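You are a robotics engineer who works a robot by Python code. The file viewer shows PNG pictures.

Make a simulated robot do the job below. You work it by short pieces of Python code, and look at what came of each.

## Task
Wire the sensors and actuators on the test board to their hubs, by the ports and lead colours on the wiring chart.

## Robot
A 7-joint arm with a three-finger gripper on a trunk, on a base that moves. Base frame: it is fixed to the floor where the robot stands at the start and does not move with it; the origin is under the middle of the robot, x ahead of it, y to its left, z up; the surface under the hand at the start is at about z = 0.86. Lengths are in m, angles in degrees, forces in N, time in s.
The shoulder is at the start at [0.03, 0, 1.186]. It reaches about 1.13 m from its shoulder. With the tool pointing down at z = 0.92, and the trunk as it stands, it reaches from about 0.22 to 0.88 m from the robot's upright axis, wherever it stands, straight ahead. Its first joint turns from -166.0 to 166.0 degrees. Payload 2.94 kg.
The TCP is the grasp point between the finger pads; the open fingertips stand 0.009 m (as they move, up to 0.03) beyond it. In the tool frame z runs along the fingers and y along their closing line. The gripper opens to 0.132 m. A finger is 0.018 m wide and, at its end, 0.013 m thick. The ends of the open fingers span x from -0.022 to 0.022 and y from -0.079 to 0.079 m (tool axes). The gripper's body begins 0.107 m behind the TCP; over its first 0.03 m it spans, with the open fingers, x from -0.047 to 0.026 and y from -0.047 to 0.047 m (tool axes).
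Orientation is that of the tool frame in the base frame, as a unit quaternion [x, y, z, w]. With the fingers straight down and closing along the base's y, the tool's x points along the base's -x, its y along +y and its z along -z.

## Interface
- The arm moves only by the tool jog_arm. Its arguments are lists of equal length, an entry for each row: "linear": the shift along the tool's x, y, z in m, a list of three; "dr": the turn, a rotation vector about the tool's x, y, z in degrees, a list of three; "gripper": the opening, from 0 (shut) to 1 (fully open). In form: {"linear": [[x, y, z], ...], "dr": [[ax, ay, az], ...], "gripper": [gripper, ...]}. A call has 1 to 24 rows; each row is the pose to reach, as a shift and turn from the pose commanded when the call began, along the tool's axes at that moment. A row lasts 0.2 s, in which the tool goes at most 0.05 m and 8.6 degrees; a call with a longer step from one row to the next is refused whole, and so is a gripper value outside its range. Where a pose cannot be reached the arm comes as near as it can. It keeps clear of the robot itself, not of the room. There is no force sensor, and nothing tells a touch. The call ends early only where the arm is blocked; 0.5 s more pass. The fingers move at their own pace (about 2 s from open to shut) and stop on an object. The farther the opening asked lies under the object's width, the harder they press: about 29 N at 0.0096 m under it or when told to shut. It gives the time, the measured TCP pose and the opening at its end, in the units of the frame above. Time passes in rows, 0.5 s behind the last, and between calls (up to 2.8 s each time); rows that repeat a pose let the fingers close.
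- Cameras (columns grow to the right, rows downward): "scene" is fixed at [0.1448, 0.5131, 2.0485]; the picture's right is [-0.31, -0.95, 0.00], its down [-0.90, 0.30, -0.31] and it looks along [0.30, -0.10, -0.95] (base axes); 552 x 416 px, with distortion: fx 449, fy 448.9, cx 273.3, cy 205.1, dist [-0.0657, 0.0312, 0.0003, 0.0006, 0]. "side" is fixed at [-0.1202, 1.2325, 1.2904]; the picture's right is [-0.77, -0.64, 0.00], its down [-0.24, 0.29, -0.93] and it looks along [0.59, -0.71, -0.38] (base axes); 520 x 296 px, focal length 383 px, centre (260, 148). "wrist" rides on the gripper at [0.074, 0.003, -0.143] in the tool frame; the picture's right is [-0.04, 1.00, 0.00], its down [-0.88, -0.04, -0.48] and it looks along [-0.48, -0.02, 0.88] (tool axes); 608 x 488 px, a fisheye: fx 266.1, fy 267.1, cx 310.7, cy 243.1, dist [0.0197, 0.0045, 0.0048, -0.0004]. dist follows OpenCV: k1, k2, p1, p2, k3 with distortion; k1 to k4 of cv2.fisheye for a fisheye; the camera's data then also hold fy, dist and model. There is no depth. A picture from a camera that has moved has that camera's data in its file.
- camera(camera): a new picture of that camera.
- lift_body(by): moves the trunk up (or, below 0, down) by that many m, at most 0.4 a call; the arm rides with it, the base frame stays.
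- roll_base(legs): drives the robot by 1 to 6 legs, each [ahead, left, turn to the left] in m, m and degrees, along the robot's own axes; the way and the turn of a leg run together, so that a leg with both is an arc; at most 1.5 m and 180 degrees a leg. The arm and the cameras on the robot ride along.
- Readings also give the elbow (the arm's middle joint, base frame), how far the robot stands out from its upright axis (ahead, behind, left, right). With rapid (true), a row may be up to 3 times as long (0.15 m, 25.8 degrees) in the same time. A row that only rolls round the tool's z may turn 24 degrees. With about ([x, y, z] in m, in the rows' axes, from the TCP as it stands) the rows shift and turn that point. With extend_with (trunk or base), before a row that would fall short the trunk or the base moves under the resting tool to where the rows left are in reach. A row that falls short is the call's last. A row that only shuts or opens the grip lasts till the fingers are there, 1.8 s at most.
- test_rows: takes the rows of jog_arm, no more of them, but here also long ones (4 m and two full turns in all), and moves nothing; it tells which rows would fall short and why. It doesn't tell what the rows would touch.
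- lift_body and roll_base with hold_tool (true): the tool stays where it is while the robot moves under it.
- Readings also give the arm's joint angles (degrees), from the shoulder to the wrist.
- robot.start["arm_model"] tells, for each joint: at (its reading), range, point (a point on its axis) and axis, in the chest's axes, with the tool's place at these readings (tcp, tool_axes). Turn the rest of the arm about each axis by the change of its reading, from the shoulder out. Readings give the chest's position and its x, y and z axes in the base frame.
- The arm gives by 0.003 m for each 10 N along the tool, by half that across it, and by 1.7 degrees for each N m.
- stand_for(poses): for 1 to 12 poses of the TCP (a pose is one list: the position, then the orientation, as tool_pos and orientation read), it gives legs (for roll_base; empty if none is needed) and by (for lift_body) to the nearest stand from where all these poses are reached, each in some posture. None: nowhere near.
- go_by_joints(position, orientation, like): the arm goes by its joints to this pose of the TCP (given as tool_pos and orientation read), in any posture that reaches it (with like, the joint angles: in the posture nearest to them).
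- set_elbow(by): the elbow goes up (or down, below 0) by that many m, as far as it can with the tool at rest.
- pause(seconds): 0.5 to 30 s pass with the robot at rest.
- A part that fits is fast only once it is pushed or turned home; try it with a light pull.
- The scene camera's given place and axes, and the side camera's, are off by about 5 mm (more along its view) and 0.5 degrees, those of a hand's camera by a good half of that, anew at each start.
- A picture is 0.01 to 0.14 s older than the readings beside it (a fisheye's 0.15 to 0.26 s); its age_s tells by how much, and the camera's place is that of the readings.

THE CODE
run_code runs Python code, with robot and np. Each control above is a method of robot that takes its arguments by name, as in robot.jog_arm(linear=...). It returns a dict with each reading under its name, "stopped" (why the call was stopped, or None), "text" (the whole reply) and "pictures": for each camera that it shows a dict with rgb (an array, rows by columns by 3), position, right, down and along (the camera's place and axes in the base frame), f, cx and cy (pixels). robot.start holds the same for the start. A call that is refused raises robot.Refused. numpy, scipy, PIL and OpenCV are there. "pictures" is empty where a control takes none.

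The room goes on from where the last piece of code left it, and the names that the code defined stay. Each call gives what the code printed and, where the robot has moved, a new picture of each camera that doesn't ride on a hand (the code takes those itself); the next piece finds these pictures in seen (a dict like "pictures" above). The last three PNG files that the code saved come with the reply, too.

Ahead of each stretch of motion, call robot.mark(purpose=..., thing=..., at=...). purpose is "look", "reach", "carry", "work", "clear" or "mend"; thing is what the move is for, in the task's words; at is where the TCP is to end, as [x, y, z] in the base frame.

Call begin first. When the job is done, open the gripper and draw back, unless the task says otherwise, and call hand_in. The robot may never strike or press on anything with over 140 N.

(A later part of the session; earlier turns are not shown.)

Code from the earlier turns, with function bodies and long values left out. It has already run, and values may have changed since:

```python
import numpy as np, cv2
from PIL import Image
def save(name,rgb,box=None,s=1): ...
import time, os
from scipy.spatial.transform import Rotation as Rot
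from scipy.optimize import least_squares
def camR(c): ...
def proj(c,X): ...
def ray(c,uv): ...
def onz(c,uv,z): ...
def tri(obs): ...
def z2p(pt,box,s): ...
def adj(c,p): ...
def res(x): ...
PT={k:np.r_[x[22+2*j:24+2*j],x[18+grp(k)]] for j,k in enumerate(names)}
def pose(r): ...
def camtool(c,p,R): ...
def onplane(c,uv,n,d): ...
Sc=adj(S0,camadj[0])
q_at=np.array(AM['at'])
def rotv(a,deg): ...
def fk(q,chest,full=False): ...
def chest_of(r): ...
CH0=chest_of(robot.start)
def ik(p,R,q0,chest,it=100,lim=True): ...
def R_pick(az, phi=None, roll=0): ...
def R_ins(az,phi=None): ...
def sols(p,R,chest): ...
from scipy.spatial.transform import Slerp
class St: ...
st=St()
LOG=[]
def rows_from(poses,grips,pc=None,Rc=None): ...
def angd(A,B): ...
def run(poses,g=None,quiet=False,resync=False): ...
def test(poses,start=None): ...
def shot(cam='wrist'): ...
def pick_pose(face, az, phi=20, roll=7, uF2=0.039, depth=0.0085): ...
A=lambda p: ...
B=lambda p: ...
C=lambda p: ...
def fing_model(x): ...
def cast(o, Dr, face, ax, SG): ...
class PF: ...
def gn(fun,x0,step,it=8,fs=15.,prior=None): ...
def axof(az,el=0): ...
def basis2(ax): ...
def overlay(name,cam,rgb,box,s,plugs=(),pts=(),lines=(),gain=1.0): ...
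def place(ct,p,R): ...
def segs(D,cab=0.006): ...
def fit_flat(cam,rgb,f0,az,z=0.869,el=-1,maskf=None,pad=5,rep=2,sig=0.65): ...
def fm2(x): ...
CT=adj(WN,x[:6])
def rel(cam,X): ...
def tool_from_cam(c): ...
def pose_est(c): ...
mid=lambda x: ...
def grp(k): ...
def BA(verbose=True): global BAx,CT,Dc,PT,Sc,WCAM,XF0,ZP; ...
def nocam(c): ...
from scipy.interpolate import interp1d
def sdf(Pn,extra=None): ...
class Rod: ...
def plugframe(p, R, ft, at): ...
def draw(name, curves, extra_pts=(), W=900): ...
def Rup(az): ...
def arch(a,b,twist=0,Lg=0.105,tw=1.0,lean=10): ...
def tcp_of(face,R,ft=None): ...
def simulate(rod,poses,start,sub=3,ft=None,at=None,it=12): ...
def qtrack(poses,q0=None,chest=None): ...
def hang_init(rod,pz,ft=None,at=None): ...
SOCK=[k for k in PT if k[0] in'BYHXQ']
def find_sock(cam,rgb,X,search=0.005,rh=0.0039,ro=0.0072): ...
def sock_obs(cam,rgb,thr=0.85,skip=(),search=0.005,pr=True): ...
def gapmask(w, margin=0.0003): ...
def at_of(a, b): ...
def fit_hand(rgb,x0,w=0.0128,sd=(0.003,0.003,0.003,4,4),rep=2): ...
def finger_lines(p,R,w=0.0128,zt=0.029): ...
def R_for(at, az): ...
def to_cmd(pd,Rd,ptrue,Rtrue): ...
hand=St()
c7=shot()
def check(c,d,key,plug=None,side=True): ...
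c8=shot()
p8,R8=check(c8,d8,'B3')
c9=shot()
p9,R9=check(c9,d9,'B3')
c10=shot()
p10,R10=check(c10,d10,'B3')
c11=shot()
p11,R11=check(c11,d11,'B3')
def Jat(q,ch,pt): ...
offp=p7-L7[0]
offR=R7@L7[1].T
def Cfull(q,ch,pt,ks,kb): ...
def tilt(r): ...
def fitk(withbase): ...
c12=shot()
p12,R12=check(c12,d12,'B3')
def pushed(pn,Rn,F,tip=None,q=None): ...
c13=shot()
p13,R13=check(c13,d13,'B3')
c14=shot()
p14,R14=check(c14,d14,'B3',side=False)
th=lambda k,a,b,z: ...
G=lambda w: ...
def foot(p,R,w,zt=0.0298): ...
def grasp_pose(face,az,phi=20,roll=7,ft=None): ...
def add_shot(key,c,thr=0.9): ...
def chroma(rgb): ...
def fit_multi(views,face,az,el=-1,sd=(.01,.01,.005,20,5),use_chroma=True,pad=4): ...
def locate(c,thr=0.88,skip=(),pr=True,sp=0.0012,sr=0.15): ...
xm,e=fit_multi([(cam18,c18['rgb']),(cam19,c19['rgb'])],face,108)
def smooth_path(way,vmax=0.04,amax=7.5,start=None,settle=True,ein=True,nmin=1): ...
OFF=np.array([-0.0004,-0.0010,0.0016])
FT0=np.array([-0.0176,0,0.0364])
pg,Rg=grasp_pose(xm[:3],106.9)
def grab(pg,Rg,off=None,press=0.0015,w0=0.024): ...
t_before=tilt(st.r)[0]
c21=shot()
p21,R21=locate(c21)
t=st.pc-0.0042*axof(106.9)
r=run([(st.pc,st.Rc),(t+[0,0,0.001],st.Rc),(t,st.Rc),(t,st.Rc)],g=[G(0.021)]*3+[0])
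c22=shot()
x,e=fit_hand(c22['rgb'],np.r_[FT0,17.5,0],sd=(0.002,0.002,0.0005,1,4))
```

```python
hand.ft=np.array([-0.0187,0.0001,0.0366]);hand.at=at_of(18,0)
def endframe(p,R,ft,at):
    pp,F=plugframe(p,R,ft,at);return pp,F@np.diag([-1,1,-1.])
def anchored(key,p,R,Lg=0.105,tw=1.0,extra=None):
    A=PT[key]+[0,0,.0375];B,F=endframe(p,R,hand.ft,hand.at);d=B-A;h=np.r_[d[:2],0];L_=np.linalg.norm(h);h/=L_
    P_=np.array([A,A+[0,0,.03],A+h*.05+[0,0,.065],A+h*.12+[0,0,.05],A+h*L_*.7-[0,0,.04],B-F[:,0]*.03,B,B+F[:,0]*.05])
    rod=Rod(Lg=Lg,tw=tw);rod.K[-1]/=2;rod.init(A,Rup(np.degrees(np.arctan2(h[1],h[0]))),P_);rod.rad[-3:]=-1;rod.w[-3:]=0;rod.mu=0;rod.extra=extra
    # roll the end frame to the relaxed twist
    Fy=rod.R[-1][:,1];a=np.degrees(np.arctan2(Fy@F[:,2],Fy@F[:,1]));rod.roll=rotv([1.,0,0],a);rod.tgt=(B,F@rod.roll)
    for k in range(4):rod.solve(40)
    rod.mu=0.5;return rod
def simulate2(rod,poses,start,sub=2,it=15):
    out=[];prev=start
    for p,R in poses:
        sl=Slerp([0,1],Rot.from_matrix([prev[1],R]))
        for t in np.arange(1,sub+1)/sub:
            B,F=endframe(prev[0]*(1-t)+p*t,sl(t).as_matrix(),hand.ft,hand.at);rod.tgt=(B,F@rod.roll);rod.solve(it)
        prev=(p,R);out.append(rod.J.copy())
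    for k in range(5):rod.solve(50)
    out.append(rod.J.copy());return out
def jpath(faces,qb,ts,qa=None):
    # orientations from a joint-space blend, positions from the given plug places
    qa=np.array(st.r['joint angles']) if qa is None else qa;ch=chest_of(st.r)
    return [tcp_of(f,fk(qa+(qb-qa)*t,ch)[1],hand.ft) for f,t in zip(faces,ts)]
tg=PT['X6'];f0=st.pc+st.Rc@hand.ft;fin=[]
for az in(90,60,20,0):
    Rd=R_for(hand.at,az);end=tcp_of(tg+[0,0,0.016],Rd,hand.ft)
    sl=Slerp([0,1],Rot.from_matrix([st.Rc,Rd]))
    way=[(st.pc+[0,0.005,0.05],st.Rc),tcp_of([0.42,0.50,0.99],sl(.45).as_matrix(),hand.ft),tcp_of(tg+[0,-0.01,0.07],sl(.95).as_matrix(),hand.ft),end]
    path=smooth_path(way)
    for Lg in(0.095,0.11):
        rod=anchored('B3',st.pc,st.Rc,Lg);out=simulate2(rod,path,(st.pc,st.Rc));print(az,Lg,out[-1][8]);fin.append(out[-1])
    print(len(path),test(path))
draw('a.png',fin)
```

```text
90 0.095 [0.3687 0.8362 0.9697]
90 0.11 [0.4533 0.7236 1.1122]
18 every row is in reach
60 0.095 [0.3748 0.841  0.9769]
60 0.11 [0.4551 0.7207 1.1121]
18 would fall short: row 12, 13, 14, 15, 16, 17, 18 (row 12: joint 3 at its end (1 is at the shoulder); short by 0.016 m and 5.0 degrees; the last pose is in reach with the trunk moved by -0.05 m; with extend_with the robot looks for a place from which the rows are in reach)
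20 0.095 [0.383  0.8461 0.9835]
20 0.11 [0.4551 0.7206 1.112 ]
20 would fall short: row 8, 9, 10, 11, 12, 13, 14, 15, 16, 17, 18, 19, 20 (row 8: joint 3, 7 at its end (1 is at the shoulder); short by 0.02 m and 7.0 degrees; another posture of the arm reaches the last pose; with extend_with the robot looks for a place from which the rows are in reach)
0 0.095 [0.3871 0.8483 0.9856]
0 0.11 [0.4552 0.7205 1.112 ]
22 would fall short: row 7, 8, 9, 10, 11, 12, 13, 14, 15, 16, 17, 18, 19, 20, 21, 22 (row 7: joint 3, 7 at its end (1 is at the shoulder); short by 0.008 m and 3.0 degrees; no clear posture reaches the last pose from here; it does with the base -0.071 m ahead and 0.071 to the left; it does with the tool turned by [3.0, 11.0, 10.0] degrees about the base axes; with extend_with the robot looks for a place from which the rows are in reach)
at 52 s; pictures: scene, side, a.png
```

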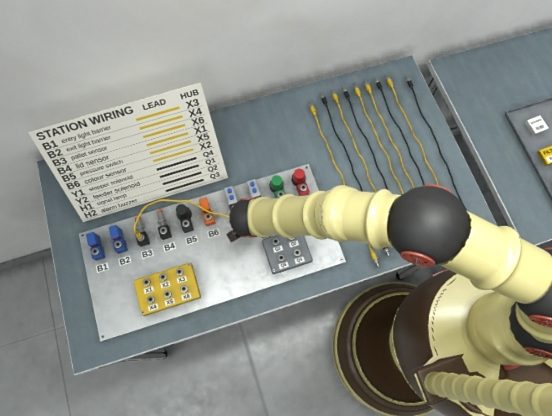

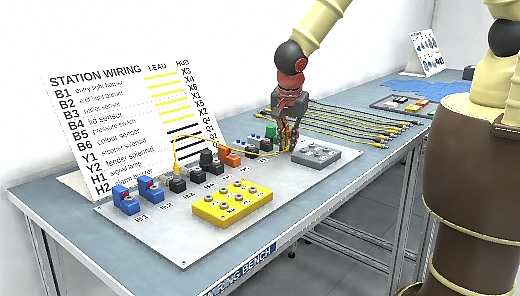

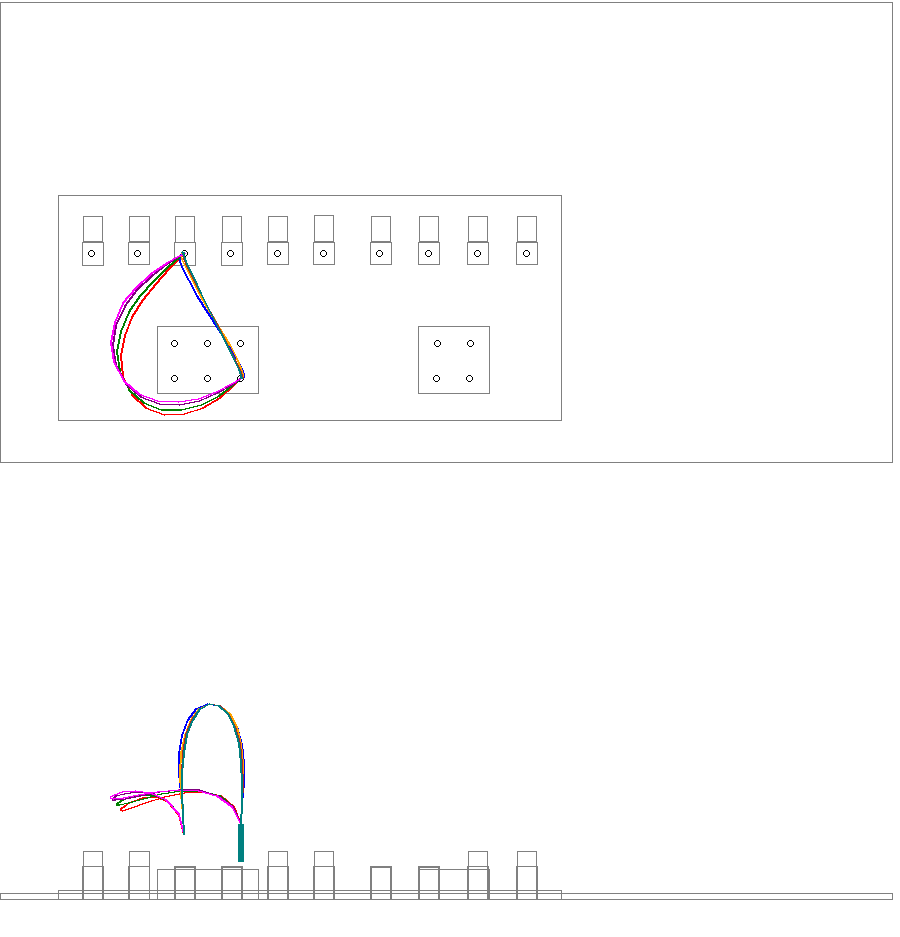

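```python
Rd=R_for(hand.at,88);end=tcp_of(tg+[0,0,0.019],Rd,hand.ft);end=(end[0]-OFF,end[1])
sl=Slerp([0,1],Rot.from_matrix([st.Rc,Rd]))
way=[(st.pc+[0,0.005,0.05],st.Rc),tcp_of([0.42,0.51,0.99],sl(.45).as_matrix(),hand.ft),tcp_of(tg+[0,-0.012,0.065],sl(.97).as_matrix(),hand.ft),end]
path=smooth_path(way);print(len(path),test(path))
robot.mark(purpose='carry',thing='yellow lead from B3 to X6',at=end[0].tolist())
r=run(path)
c23=shot();d23=shot('side');p23,R23=check(c23,d23,'X6')
overlay('c.png',CT,c23['rgb'],(0,0,608,488),2);
```

```text
18 every row is in reach
t 56.1 p [0.3654 0.6483 0.9474] err mm [ 0.4 -3.3  3. ] deg [-0.12  0.18 -0.17] w 0.0131 q [-50.4, 8.9, 83.5, 56.1, 129.8, 49.0, 25.0] chest z 1.1937
  locate ['B1', 'B2', 'B4', 'B6', 'X1', 'X4'] d mm [ 0.8 -0.5  0.2] deg [-0.   -0.05 -0.03] max res px 0.28 | true-cmd [ 1.  -3.3  3.2] [-0.1   0.15 -0.22]
tip-socket mm [ 1.4 -2.4  7.6] axis [0.1 0.1]
at 56 s; pictures: scene, side, a.png, b.png, c.png
```

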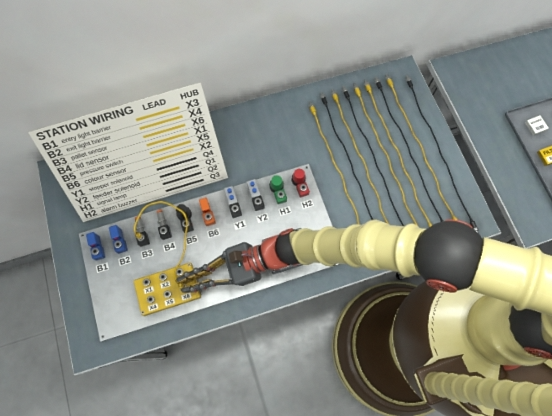

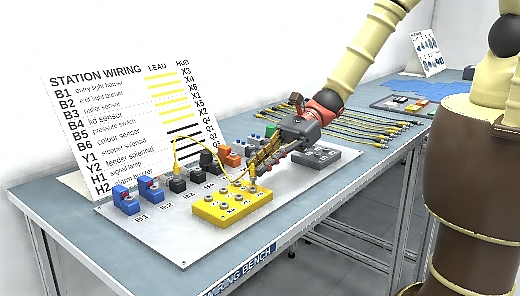

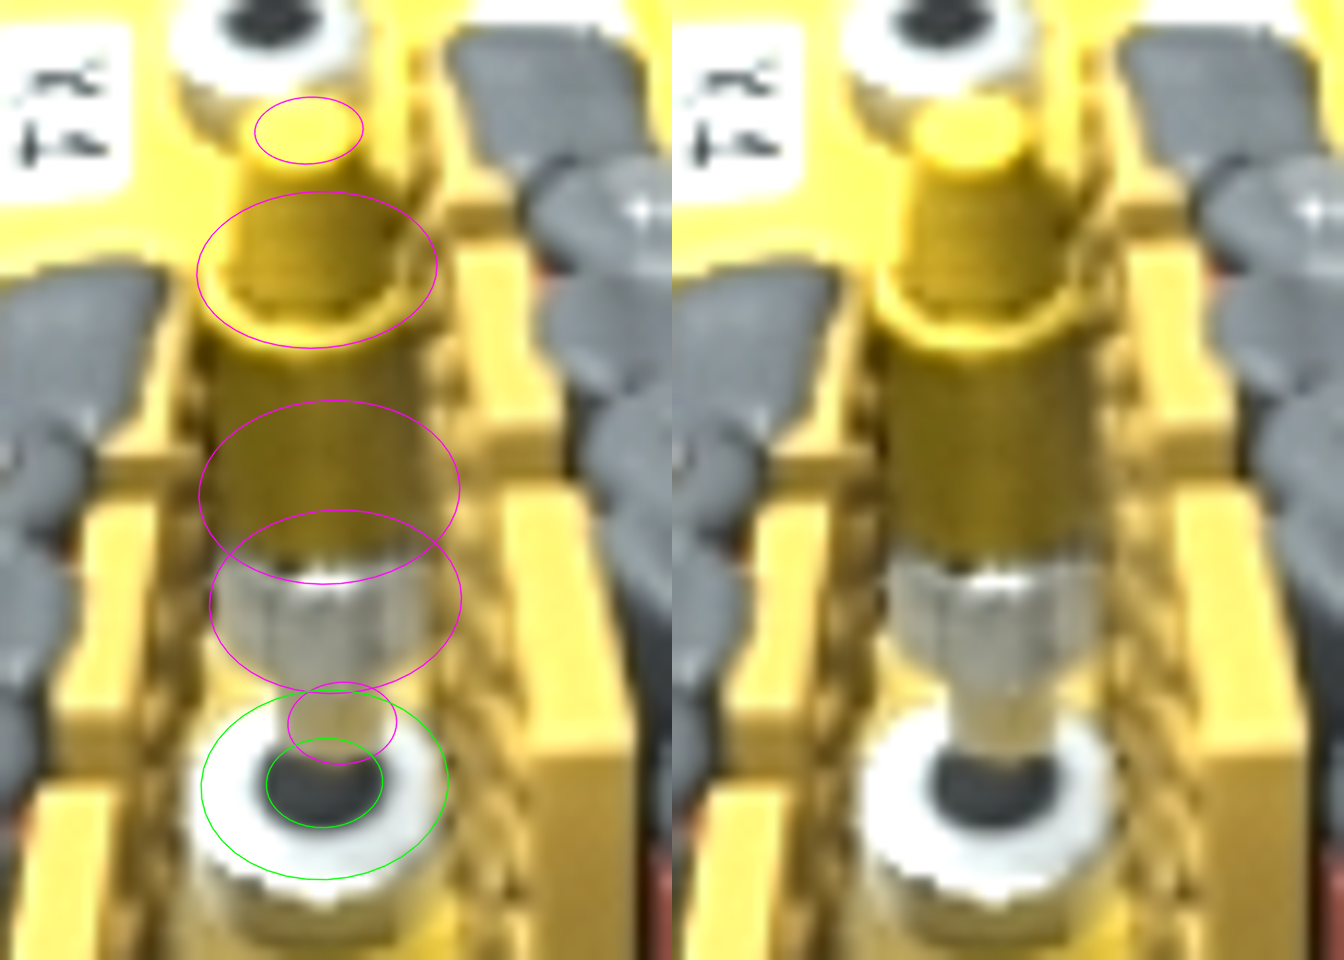

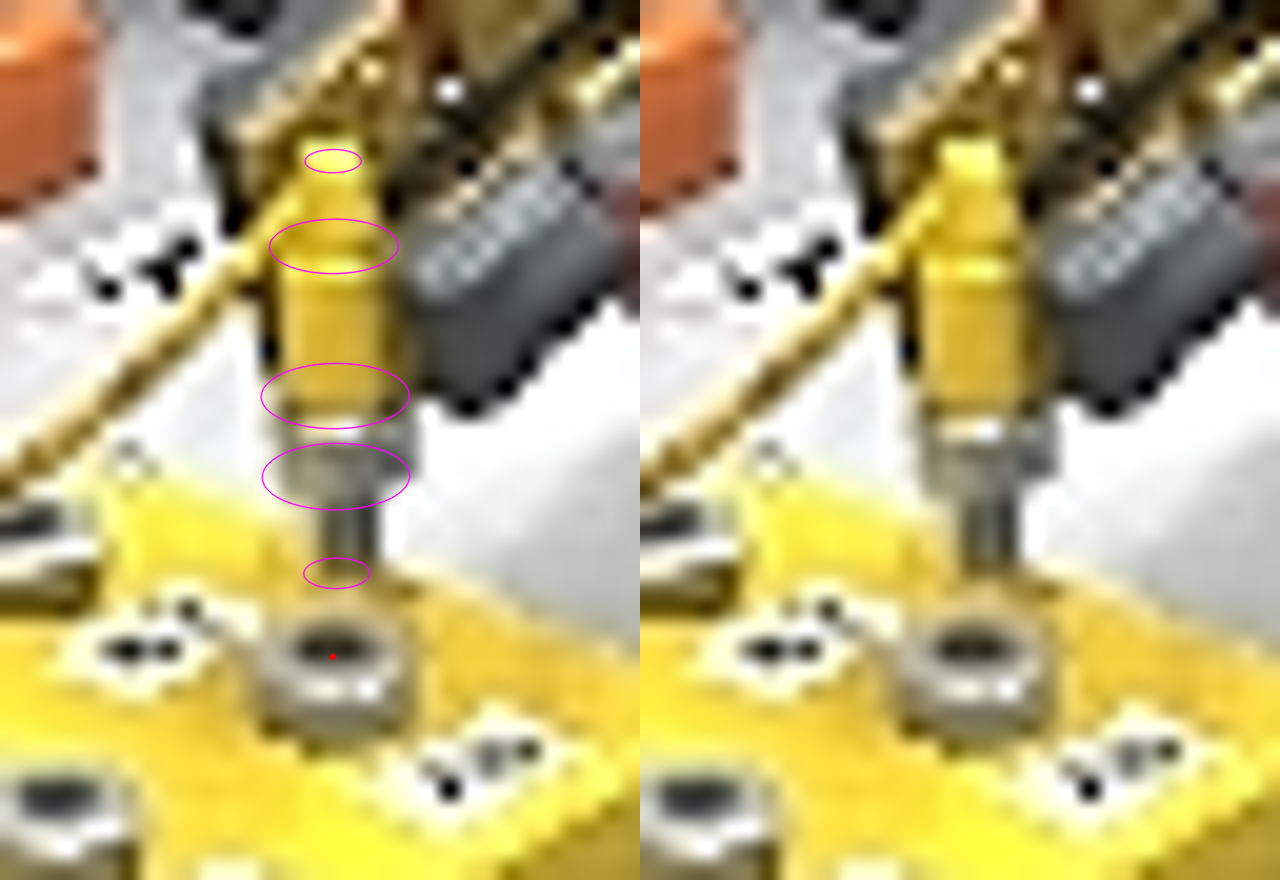

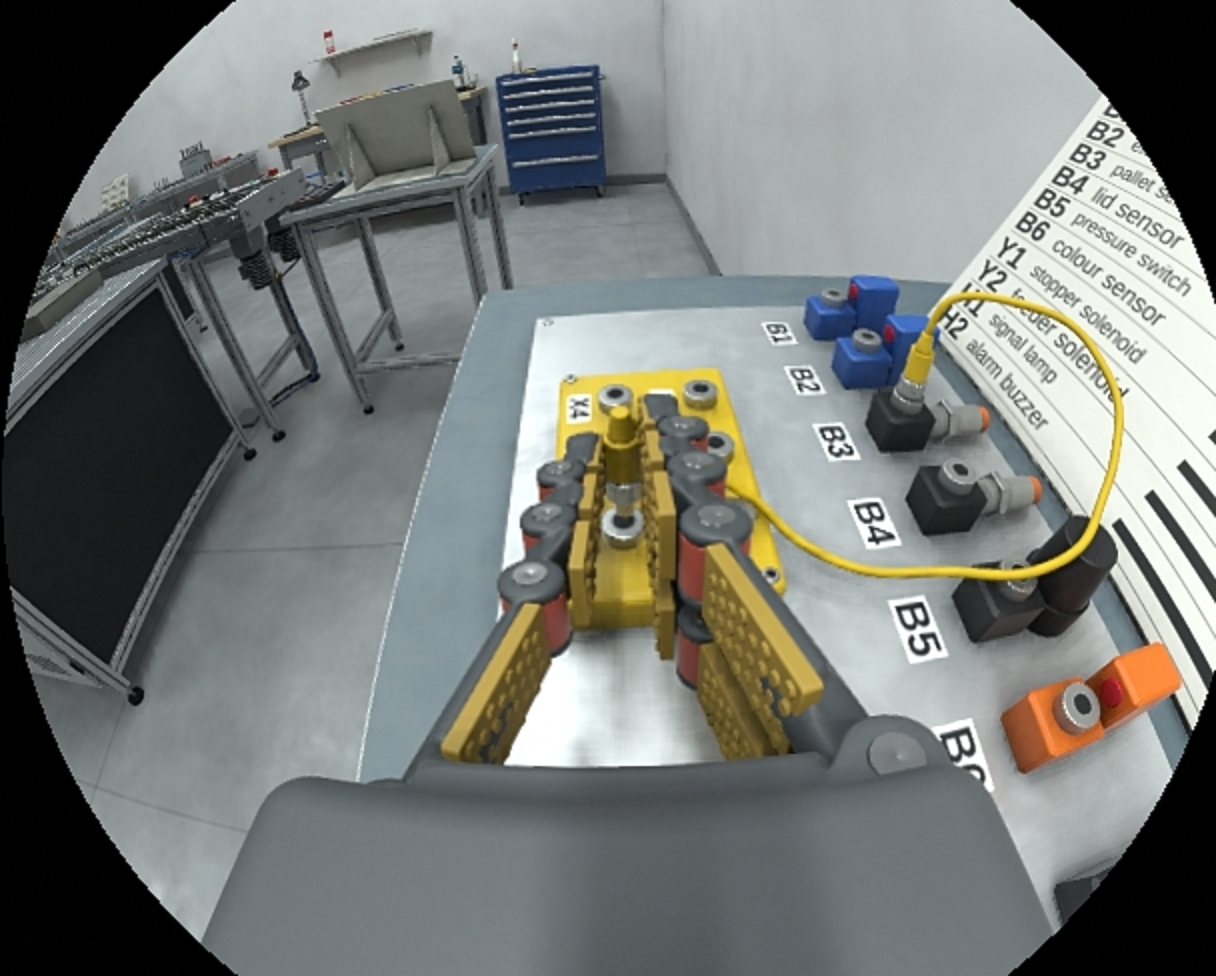

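```python
s23=shot('scene');d23=shot('side');c23b=shot();cam23=place(CT,p23,R23)
def trace(camA,ptsA,camB,ptsB):
    ptsB=np.array(ptsB);sB=interp1d(np.linspace(0,1,len(ptsB)),ptsB,axis=0)(np.linspace(0,1,400));Ds=ray(camB,sB);o=[];j0=0
    for uv in ptsA:
        d=ray(camA,uv)[0];n=np.cross(Ds,d);dist=np.abs(n@(camB['position']-camA['position']))/np.linalg.norm(n,axis=1)
        j=j0+np.argmin(dist[j0:j0+110]);j0=j;X,e=tri([(camA,uv),(camB,sB[j])]);o.append(X);print(X,j,round(dist[j]*1e3,1))
    return np.array(o)
save('a.png',s23['rgb'],(110,185,230,305),9);save('b.png',d23['rgb'],(150,120,290,220),8)
```

```text
at 56 s; pictures: a.png, b.png
```

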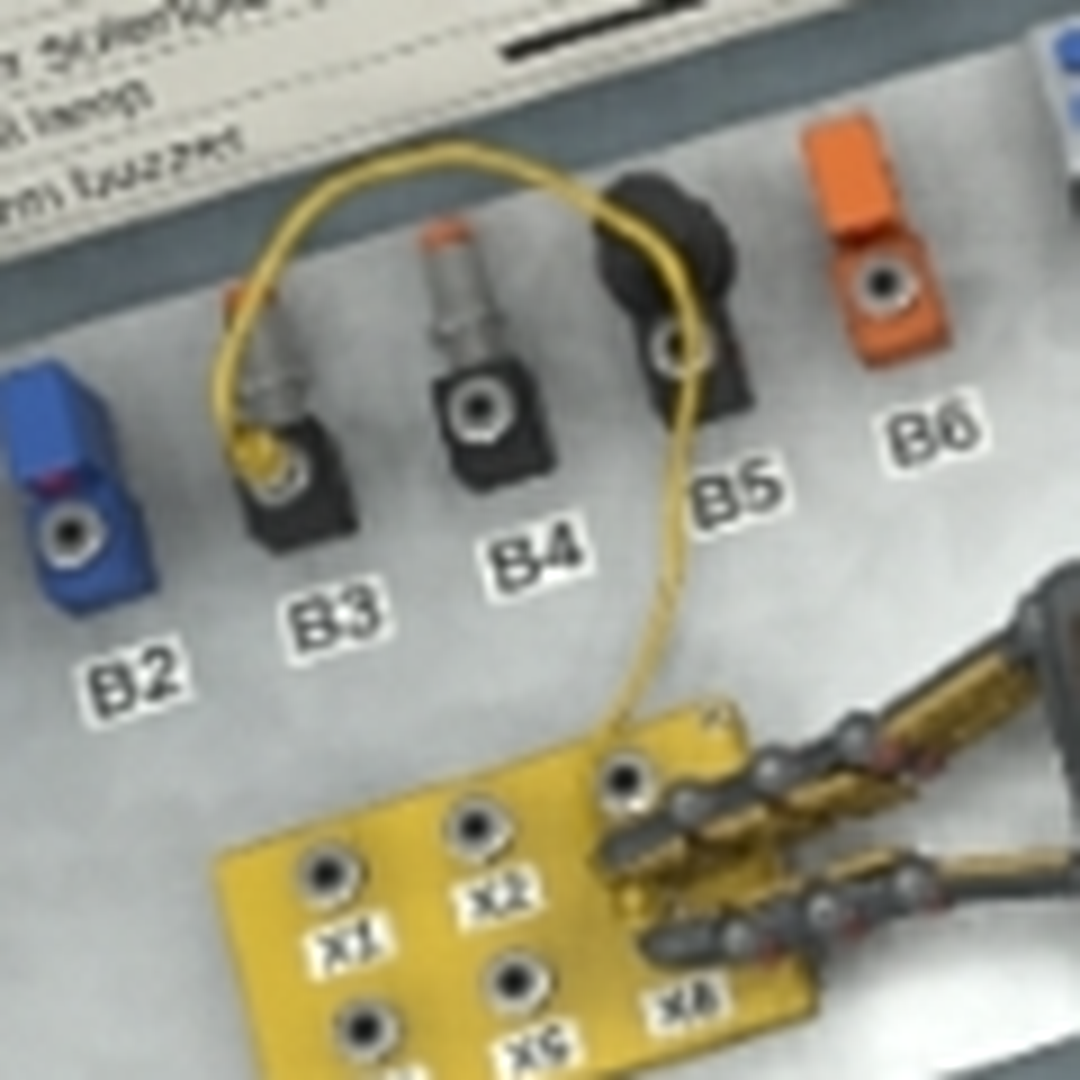

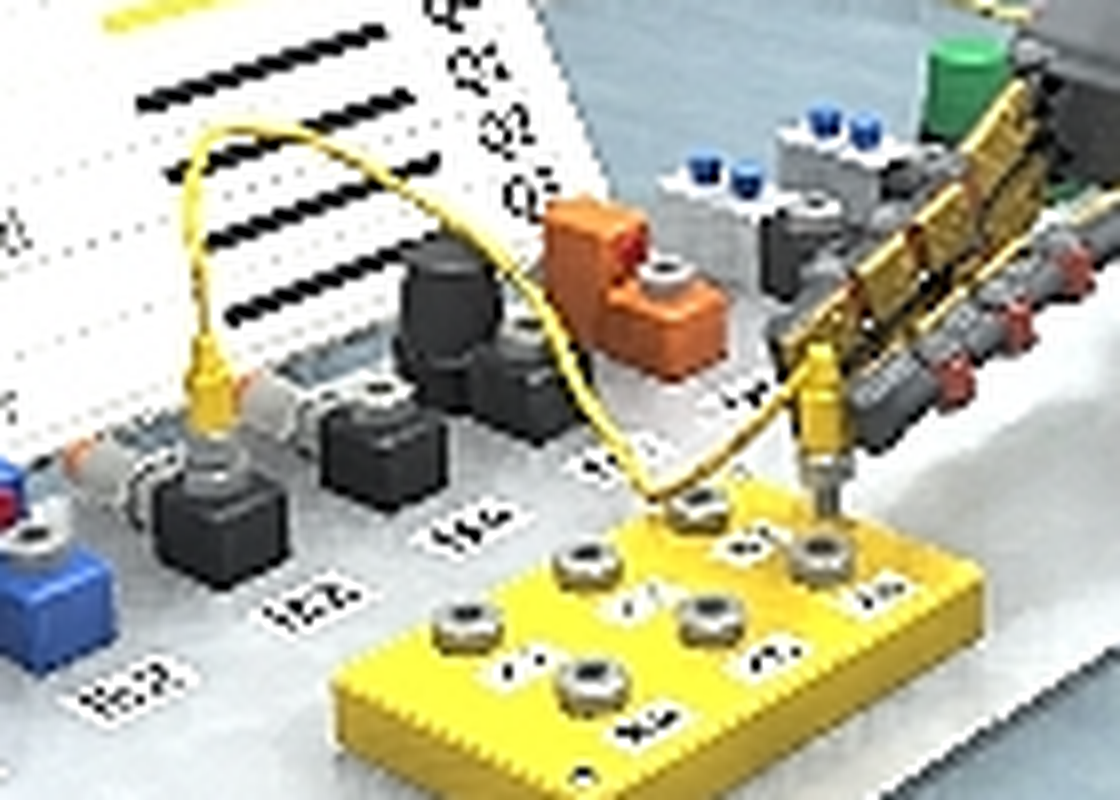

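```python
sp=[z2p(p,(110,185),9) for p in[(245,440),(225,395),(228,345),(260,280),(305,210),(370,170),(450,150),(530,175),(605,210),(665,255),(690,320),(688,400),(678,480),(678,560),(655,650),(615,725),(598,780)]]
dp=[z2p(p,(150,120),8) for p in[(208,340),(198,280),(190,200),(200,145),(235,127),(300,138),(370,172),(440,212),(490,255),(535,300),(570,370),(610,440),(650,497),(700,470),(760,415),(810,365)]]
wp=[z2p(p,(0,0),2) for p in[(928,335),(935,312),(955,298),(1000,298),(1050,312),(1085,335),(1112,380),(1120,430),(1108,490),(1085,545),(1040,570),(980,574),(900,574),(850,566),(800,543),(765,510),(735,490)]]
cab=trace(cam23,wp,Sc,sp);print(np.linalg.norm(np.diff(cab,axis=0),axis=1).sum())
```

```text
[0.5301 0.7525 0.939 ] 1 0.1
[0.5278 0.7498 0.9543] 6 0.2
[0.5373 0.7493 0.9631] 28 0.1
[0.5554 0.737  0.9711] 64 0.2
[0.5725 0.7183 0.9756] 93 0.4
[0.5811 0.6992 0.9754] 118 0.2
[0.5855 0.6773 0.9663] 144 0.0
[0.5755 0.6545 0.9571] 173 0.0
[0.5626 0.6364 0.9412] 201 0.0
[0.553  0.6254 0.9217] 224 1.6
[0.5359 0.6253 0.9076] 249 0.1
[0.5119 0.6341 0.8982] 278 0.4
[0.4812 0.647  0.8867] 315 0.3
[0.4612 0.6565 0.8832] 337 0.4
[0.4412 0.6701 0.8848] 360 0.4
[0.4254 0.6791 0.8982] 378 0.1
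[0.4125 0.6849 0.9055] 398 0.1
0.3707262547714755
at 56 s; pictures: none, as the robot has not moved
```

```python
ZTAB=0.859;ZB=0.864
BOX=[(0.253,0.867,-0.19,1.0,ZTAB),(0.307,0.607,0.252,0.922,ZB),(0.341,0.435,0.653,0.792,0.891),(0.341,0.435,0.348,0.442,0.891)]
for k in SOCK:
    X=PT[k];BOX.append((X[0]-.008,X[0]+.008,X[1]-.008,X[1]+.008,X[2]))
    if k[0] in'BYH':
        BOX.append((X[0]-.014,X[0]+.014,X[1]-.014,X[1]+.014,0.892));BOX.append((X[0]+.014,X[0]+.05,X[1]-.012,X[1]+.012,0.916 if k not in('B3','B4','Y1','Y2') else .89))
BOX=np.array(BOX)
def anchored(key,p,R,Lg=0.105,hinge='held',extra=None,mu=0.5):
    A=PT[key]+[0,0,.0375];B,F=endframe(p,R,hand.ft,hand.at);d=B-A;h=np.r_[d[:2],0];L_=np.linalg.norm(h);h/=L_
    rod=Rod(Lg=Lg)
    if hinge=='held':
        P_=np.array([A,A+[0,0,.03],A+h*.05+[0,0,.055],A+h*.12+[0,0,.04],A+h*L_*.7-[0,0,.02],B-F[:,0]*.03,B,B+F[:,0]*.05]);rod.K[-1]*=1e-3
    else:
        P_=np.array([A,A+h*.05,A+h*.12+[0,0,.02],A+h*L_*.7-[0,0,.02],B-F[:,0]*.03,B,B+F[:,0]*.05]);rod.K[0]*=1e-3
    rod.init(A,Rup(np.degrees(np.arctan2(h[1],h[0]))),P_);rod.rad[-3:]=-1;rod.w[-3:]=0;rod.mu=0;rod.extra=extra
    Fy=rod.R[-1][:,1];a=np.degrees(np.arctan2(Fy@F[:,2],Fy@F[:,1]));rod.roll=rotv([1.,0,0],a);rod.tgt=(B,F@rod.roll)
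    for k in range(4):rod.solve(40)
    rod.mu=mu;return rod
def cerr(J,pts):
    Jf=interp1d(np.arange(len(J)),J,axis=0)(np.linspace(0,len(J)-1,400));return np.sqrt(np.mean([np.linalg.norm(Jf-q,axis=1).min()**2 for q in pts]))
st22=(LOG[-2][0]+OFF,LOG[-2][1]);fin=[cab]
for Lg in(0.06,0.07,0.08,0.09,0.105):
    rod=anchored('B3',*st22,Lg);out=simulate2(rod,path,st22);print(Lg,out[-1][8],cerr(out[-1],cab));fin.append(out[-1])
draw('a.png',fin,W=1400)
```

```text
0.06 [0.4591 0.6061 0.8667] 0.04499352771845212
0.07 [0.4701 0.6066 0.8727] 0.04213972599165534
0.08 [0.5008 0.6063 0.8799] 0.0363626929372788
0.09 [0.5041 0.6042 0.8856] 0.036386505199152056
0.105 [0.3867 0.8336 0.9052] 0.08998379773626392
at 56 s; pictures: a.png
```

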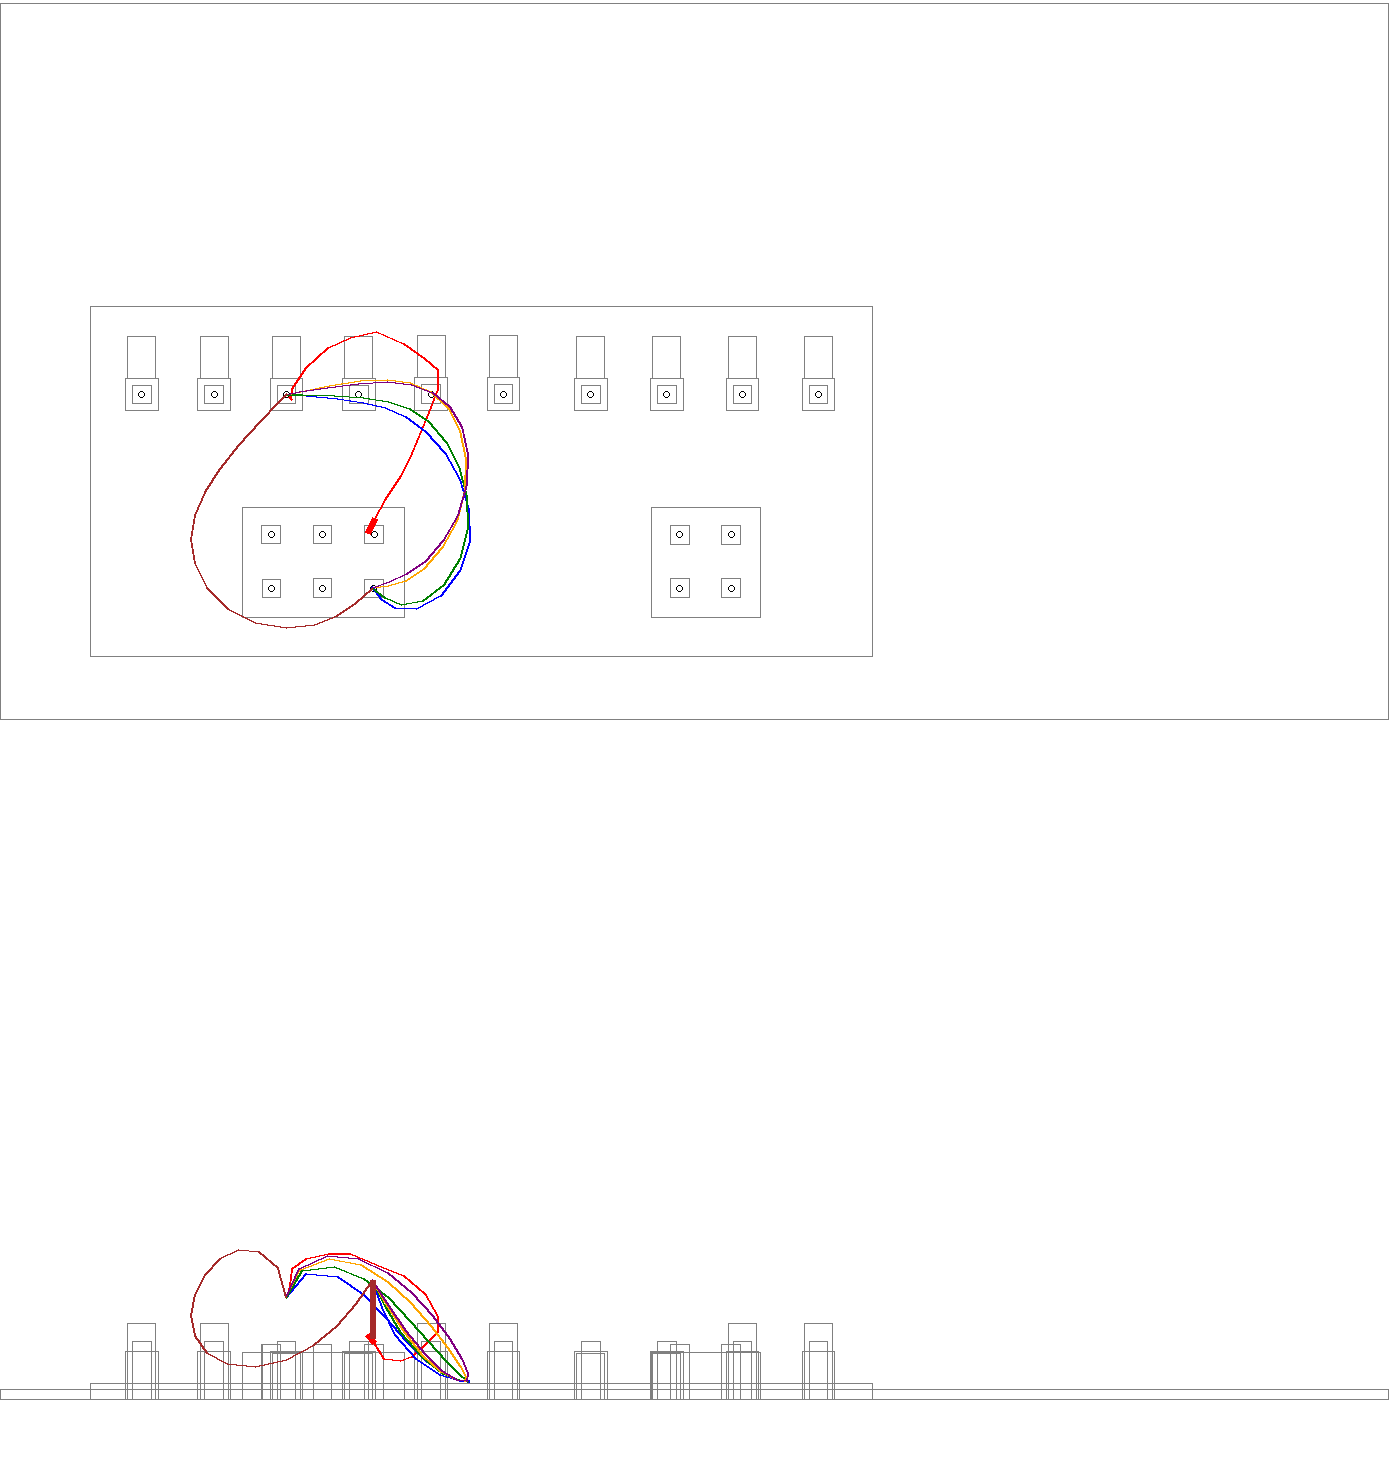

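```python
def hand_spheres(w=0.013):
    S_=[]
    for xc,sy in[(0,-1),(-.013,1),(.013,1)]:
        for z in np.arange(0.0225,-0.052,-0.0075):
            for dx in(-.003,.003):S_.append((xc+dx,sy*(w/2+.0068),z,.0068))
        for z in(0.003,-0.024,-0.05):
            for dx in(-.002,.002):S_.append((xc+dx,sy*(w/2+.0134),z,.0085))
        for t in np.linspace(0.1,1,7):S_.append((xc,sy*((w/2+.0134)*(1-t)+.033*t),-0.05-.06*t,.0095))
    for z in(-0.13,-0.155):
        for y in(-.024,0,.024):S_.append((0.002,y,z,.025))
        S_.append((-0.027,0,z,.02))
    S_+=[(0,0,-0.2,.042),(0,0,-0.268,.055),(0.08,0.003,-0.155,.02),(0.05,0.003,-0.17,.01)]
    return np.array(S_)
HS=hand_spheres()
def hs_world(p,R,S_=None):
    S_=HS if S_ is None else S_;return np.c_[S_[:,:3]@R.T+p,S_[:,3]]
def cable_spheres(J,r=0.0035):
    return np.c_[interp1d(np.arange(len(J)),J,axis=0)(np.linspace(0,len(J)-1,110)),np.full(110,r)]
def plug_spheres(keys): return np.array([np.r_[PT[k]+[0,0,z],r_] for k in keys for z,r_ in[(.005,.008),(.013,.007),(.021,.007),(.03,.0045)]]).reshape(-1,4)
def simulate2(rod,poses,start,sub=3,it=12,static=np.zeros((0,4))):
    out=[];prev=start
    for p,R in poses:
        sl=Slerp([0,1],Rot.from_matrix([prev[1],R]));n=max(sub,int(np.linalg.norm(p-prev[0])/0.006))
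        for t in np.arange(1,n+1)/n:
            pp,RR=prev[0]*(1-t)+p*t,sl(t).as_matrix();B,F=endframe(pp,RR,hand.ft,hand.at);rod.tgt=(B,F@rod.roll);rod.extra=np.r_[hs_world(pp,RR),static];rod.solve(it)
        prev=(p,R);out.append(rod.J.copy())
    for k in range(5):rod.solve(50)
    out.append(rod.J.copy());return out
_Rod_init=Rod.__init__
def _init(s,Lg=0.095,mp=0.4,L=0.435,N=14,tw=1.0,mu=0.6):
    _Rod_init(s,Lg,mp,L,N,tw,mu);m=5
    s.si=np.r_[np.repeat(np.arange(N),m),N,N,N];s.sf=np.r_[np.tile((np.arange(m)+.5)/m,N),.22,.72,.97];s.rad=np.r_[np.full(m*N,.0025),.007,.008,.004];s.w=np.r_[np.full(m*N,s.l/m),mp*.4,mp*.6,0]
Rod.__init__=_init
t0=time.time();fin=[cab];rods={}
for Lg in(0.08,0.09,0.1):
    rod=anchored('B3',*st22,Lg);out=simulate2(rod,path,st22);print(Lg,out[-1][7],cerr(out[-1],cab),time.time()-t0);fin.append(out[-1]);rods[Lg]=rod
draw('a.png',fin,W=1400);im=Image.open('a.png');im.crop((0,280,700,1420)).save('a.png')
```

```text
0.08 [0.4921 0.6056 0.8806] 0.03822828761392668 4.140427589416504
0.09 [0.5065 0.608  0.8861] 0.03400741583665098 8.276891946792603
0.1 [0.5042 0.6068 0.8913] 0.035606677594259034 12.697272777557373
at 56 s; pictures: a.png
```

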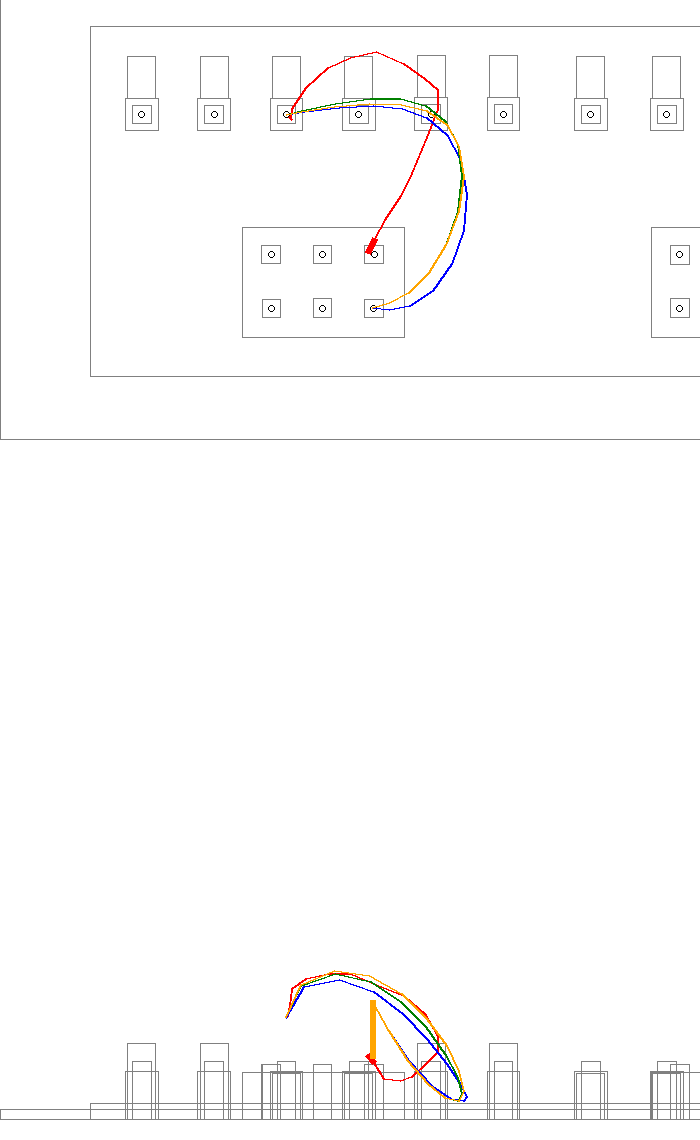

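```python
tipB3=np.array([-0.0175,-0.0001,0.0366])-0.013*at_of(17.5,0.3)
def lg(c): return [L_ for L_ in LOG if L_[2]['clock']==c['r']['clock']][0]
DATA=[]
for c,p,R in[(c8,p8,R8),(c9,p9,R9),(c10,p10,R10),(c11,p11,R11),(c12,p12,R12),(c13,p13,R13),(c14,p14,R14)]:
    L_=lg(c);pu=L_[0]+offp;Ru=offR@L_[1]
    DATA.append((np.array(c['r']['joint angles']),chest_of(c7['r']),tipB3,np.r_[(p+R@tipB3)-(pu+Ru@tipB3),Rot.from_matrix(R@Ru.T).as_rotvec()],tilt(c['r'])[0]-tilt(c7['r'])[0]))
def fitk():
    def f(x):
        k=np.exp(x[:5]);ks=[k[0],k[0],k[0],k[1],k[2],k[2],k[4]];r=[]
        C0,_=Cfull(q_at,CH0,np.zeros(3),ks,1e9);d=np.diag(C0)*1e3
        r+=[(d[2]-0.3)/0.04,((d[0]+d[1])/2-0.15)/0.08,(x[1]-x[0]+0.3)/0.5,(x[2]-x[0]+1.2)/1.2,(x[4]-np.log(34))/0.3]
        for i,(q,ch,tp,dx,t) in enumerate(DATA):
            Wr=x[5+6*i:11+6*i];Cm,Tb=Cfull(q,ch,tp,ks,k[3])
            r+=list((Cm@Wr-dx)/np.r_[[0.0008]*3,[np.radians(0.09)]*3]);th=Tb@Wr
            r+=list((np.array([th[1],-th[0]])-t)/0.0004)+list(Wr[:2]/20)+list(Wr[3:]/0.2)
        return np.array(r)
    s=least_squares(f,np.r_[np.log([2000,1500,400,10000,34]),np.tile([0,0,10,0,0,0],len(DATA))]);print(np.exp(s.x[:5]),'cost',s.cost,np.round(s.fun[:5],1));print(np.round(s.x[5:].reshape(-1,6),2))
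    return np.exp(s.x[:5])
KK=fitk();KS=[KK[0]]*3+[KK[1],KK[2],KK[2],KK[4]];KB=KK[3]
Cm,Tb=Cfull(np.array(st.r['joint angles']),chest_of(st.r),hand.ft-0.013*hand.at,KS,KB);print(np.round(Cm[:3,:3]*1e3,2),np.degrees(Cm[3:,2]),Tb[:,2]*1e3)
print(fit_hand(c23b['rgb'],np.r_[hand.ft,18,0],sd=(0.002,0.002,0.002,2,4)));locate(c23b)
```

```text
[2652.5368 1725.0913  234.3497 6991.2601   31.4097] cost 38.91884813246108 [-2.1  2.7 -0.3 -1.  -0.3]
[[ -3.8   -3.15   7.31   0.     0.    -0.01]
 [ -5.73  -4.88  10.4   -0.    -0.01   0.  ]
 [ -9.13  -7.65  13.01  -0.01   0.03   0.01]
 [-13.44 -12.28  19.62  -0.01   0.04  -0.  ]
 [ -0.1    0.2   -2.76   0.01  -0.    -0.04]
 [ -1.9    2.59  15.54   0.07  -0.02   0.03]
 [ -0.63  -1.    -7.19  -0.02   0.06  -0.1 ]]
[[ 0.64 -0.    0.11]
 [-0.    0.36  0.32]
 [ 0.11  0.32  0.92]] [ 0.1061 -0.0178  0.0065] [ 0.0962 -0.0515]
(array([-0.0179, -0.0005,  0.0351, 18.7471,  1.4045]), np.float64(28.610684109881838))
  locate ['B1', 'B2', 'B4', 'B6', 'X1', 'X4'] d mm [ 0.8 -0.5  0.2] deg [-0.   -0.05 -0.04] max res px 0.29 | true-cmd [ 1.  -3.3  3.2] [-0.1   0.15 -0.22]
at 56 s; pictures: none, as the robot has not moved
```

```python
def insert(key,p,R,F=18,az=None,nudge=(0,0,0)):
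    tip=hand.ft-0.013*hand.at
    if az is None: az=np.degrees(np.arctan2(R[1,2],R[0,2]))
    Rd=R_for(hand.at,az);Rc=Rd@R.T@st.Rc;offp=st.pc-p+np.array(nudge)
    at_depth=lambda d:(PT[key]-[0,0,d]-Rd@tip+offp,Rc)
    h0=(p+R@tip-PT[key])[2];rows=[at_depth(-max(h0-0.002,0.003)),at_depth(-0.002)]
    for d,f in[(0.001,0),(0.004,2),(0.007,5),(0.010,8),(0.0125,11),(0.013,0.5*(11+F)),(0.013,F),(0.013,F)]:rows.append(pushed(*at_depth(d),f))
    st.neutral=at_depth(0.013);t0=tilt(st.r)[0];st.t0=t0
    robot.mark(purpose='work',thing='plug into '+key,at=(st.neutral[0]-offp).tolist())
    r=run(rows);print('tilt change',np.round((tilt(r)[0]-t0)*1e3,1));return r
hand.ft=np.array([-0.0181,-0.0004,0.0355]);hand.at=at_of(18.5,1.0)
r=insert('X6',p23,R23)
c24=shot();d24=shot('side');p24,R24=check(c24,d24,'X6')
```

```text
t 58.2 p [0.3644 0.652  0.9278] err mm [ 2.4  1.3 20.2] deg [ 2.54 -0.47 -0.2 ] w 0.0131 q [-50.8, 12.9, 83.7, 53.1, 131.4, 49.7, 22.0] chest z 1.1942
tilt change [-2.2 -3.8]
  locate ['B1', 'B2', 'B4', 'B6', 'X1', 'X2', 'X3', 'X4'] d mm [ 1.4 -0.8 -0.4] deg [-0.18 -0.03 -0.08] max res px 0.27 | true-cmd [ 2.9  0.3 19.2] [ 2.35 -0.53 -0.22]
tip-socket mm [  0.5  -0.2 -12.3] axis [-0.4 -0.5]
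at 58 s; pictures: scene, side, a.png, b.png
```

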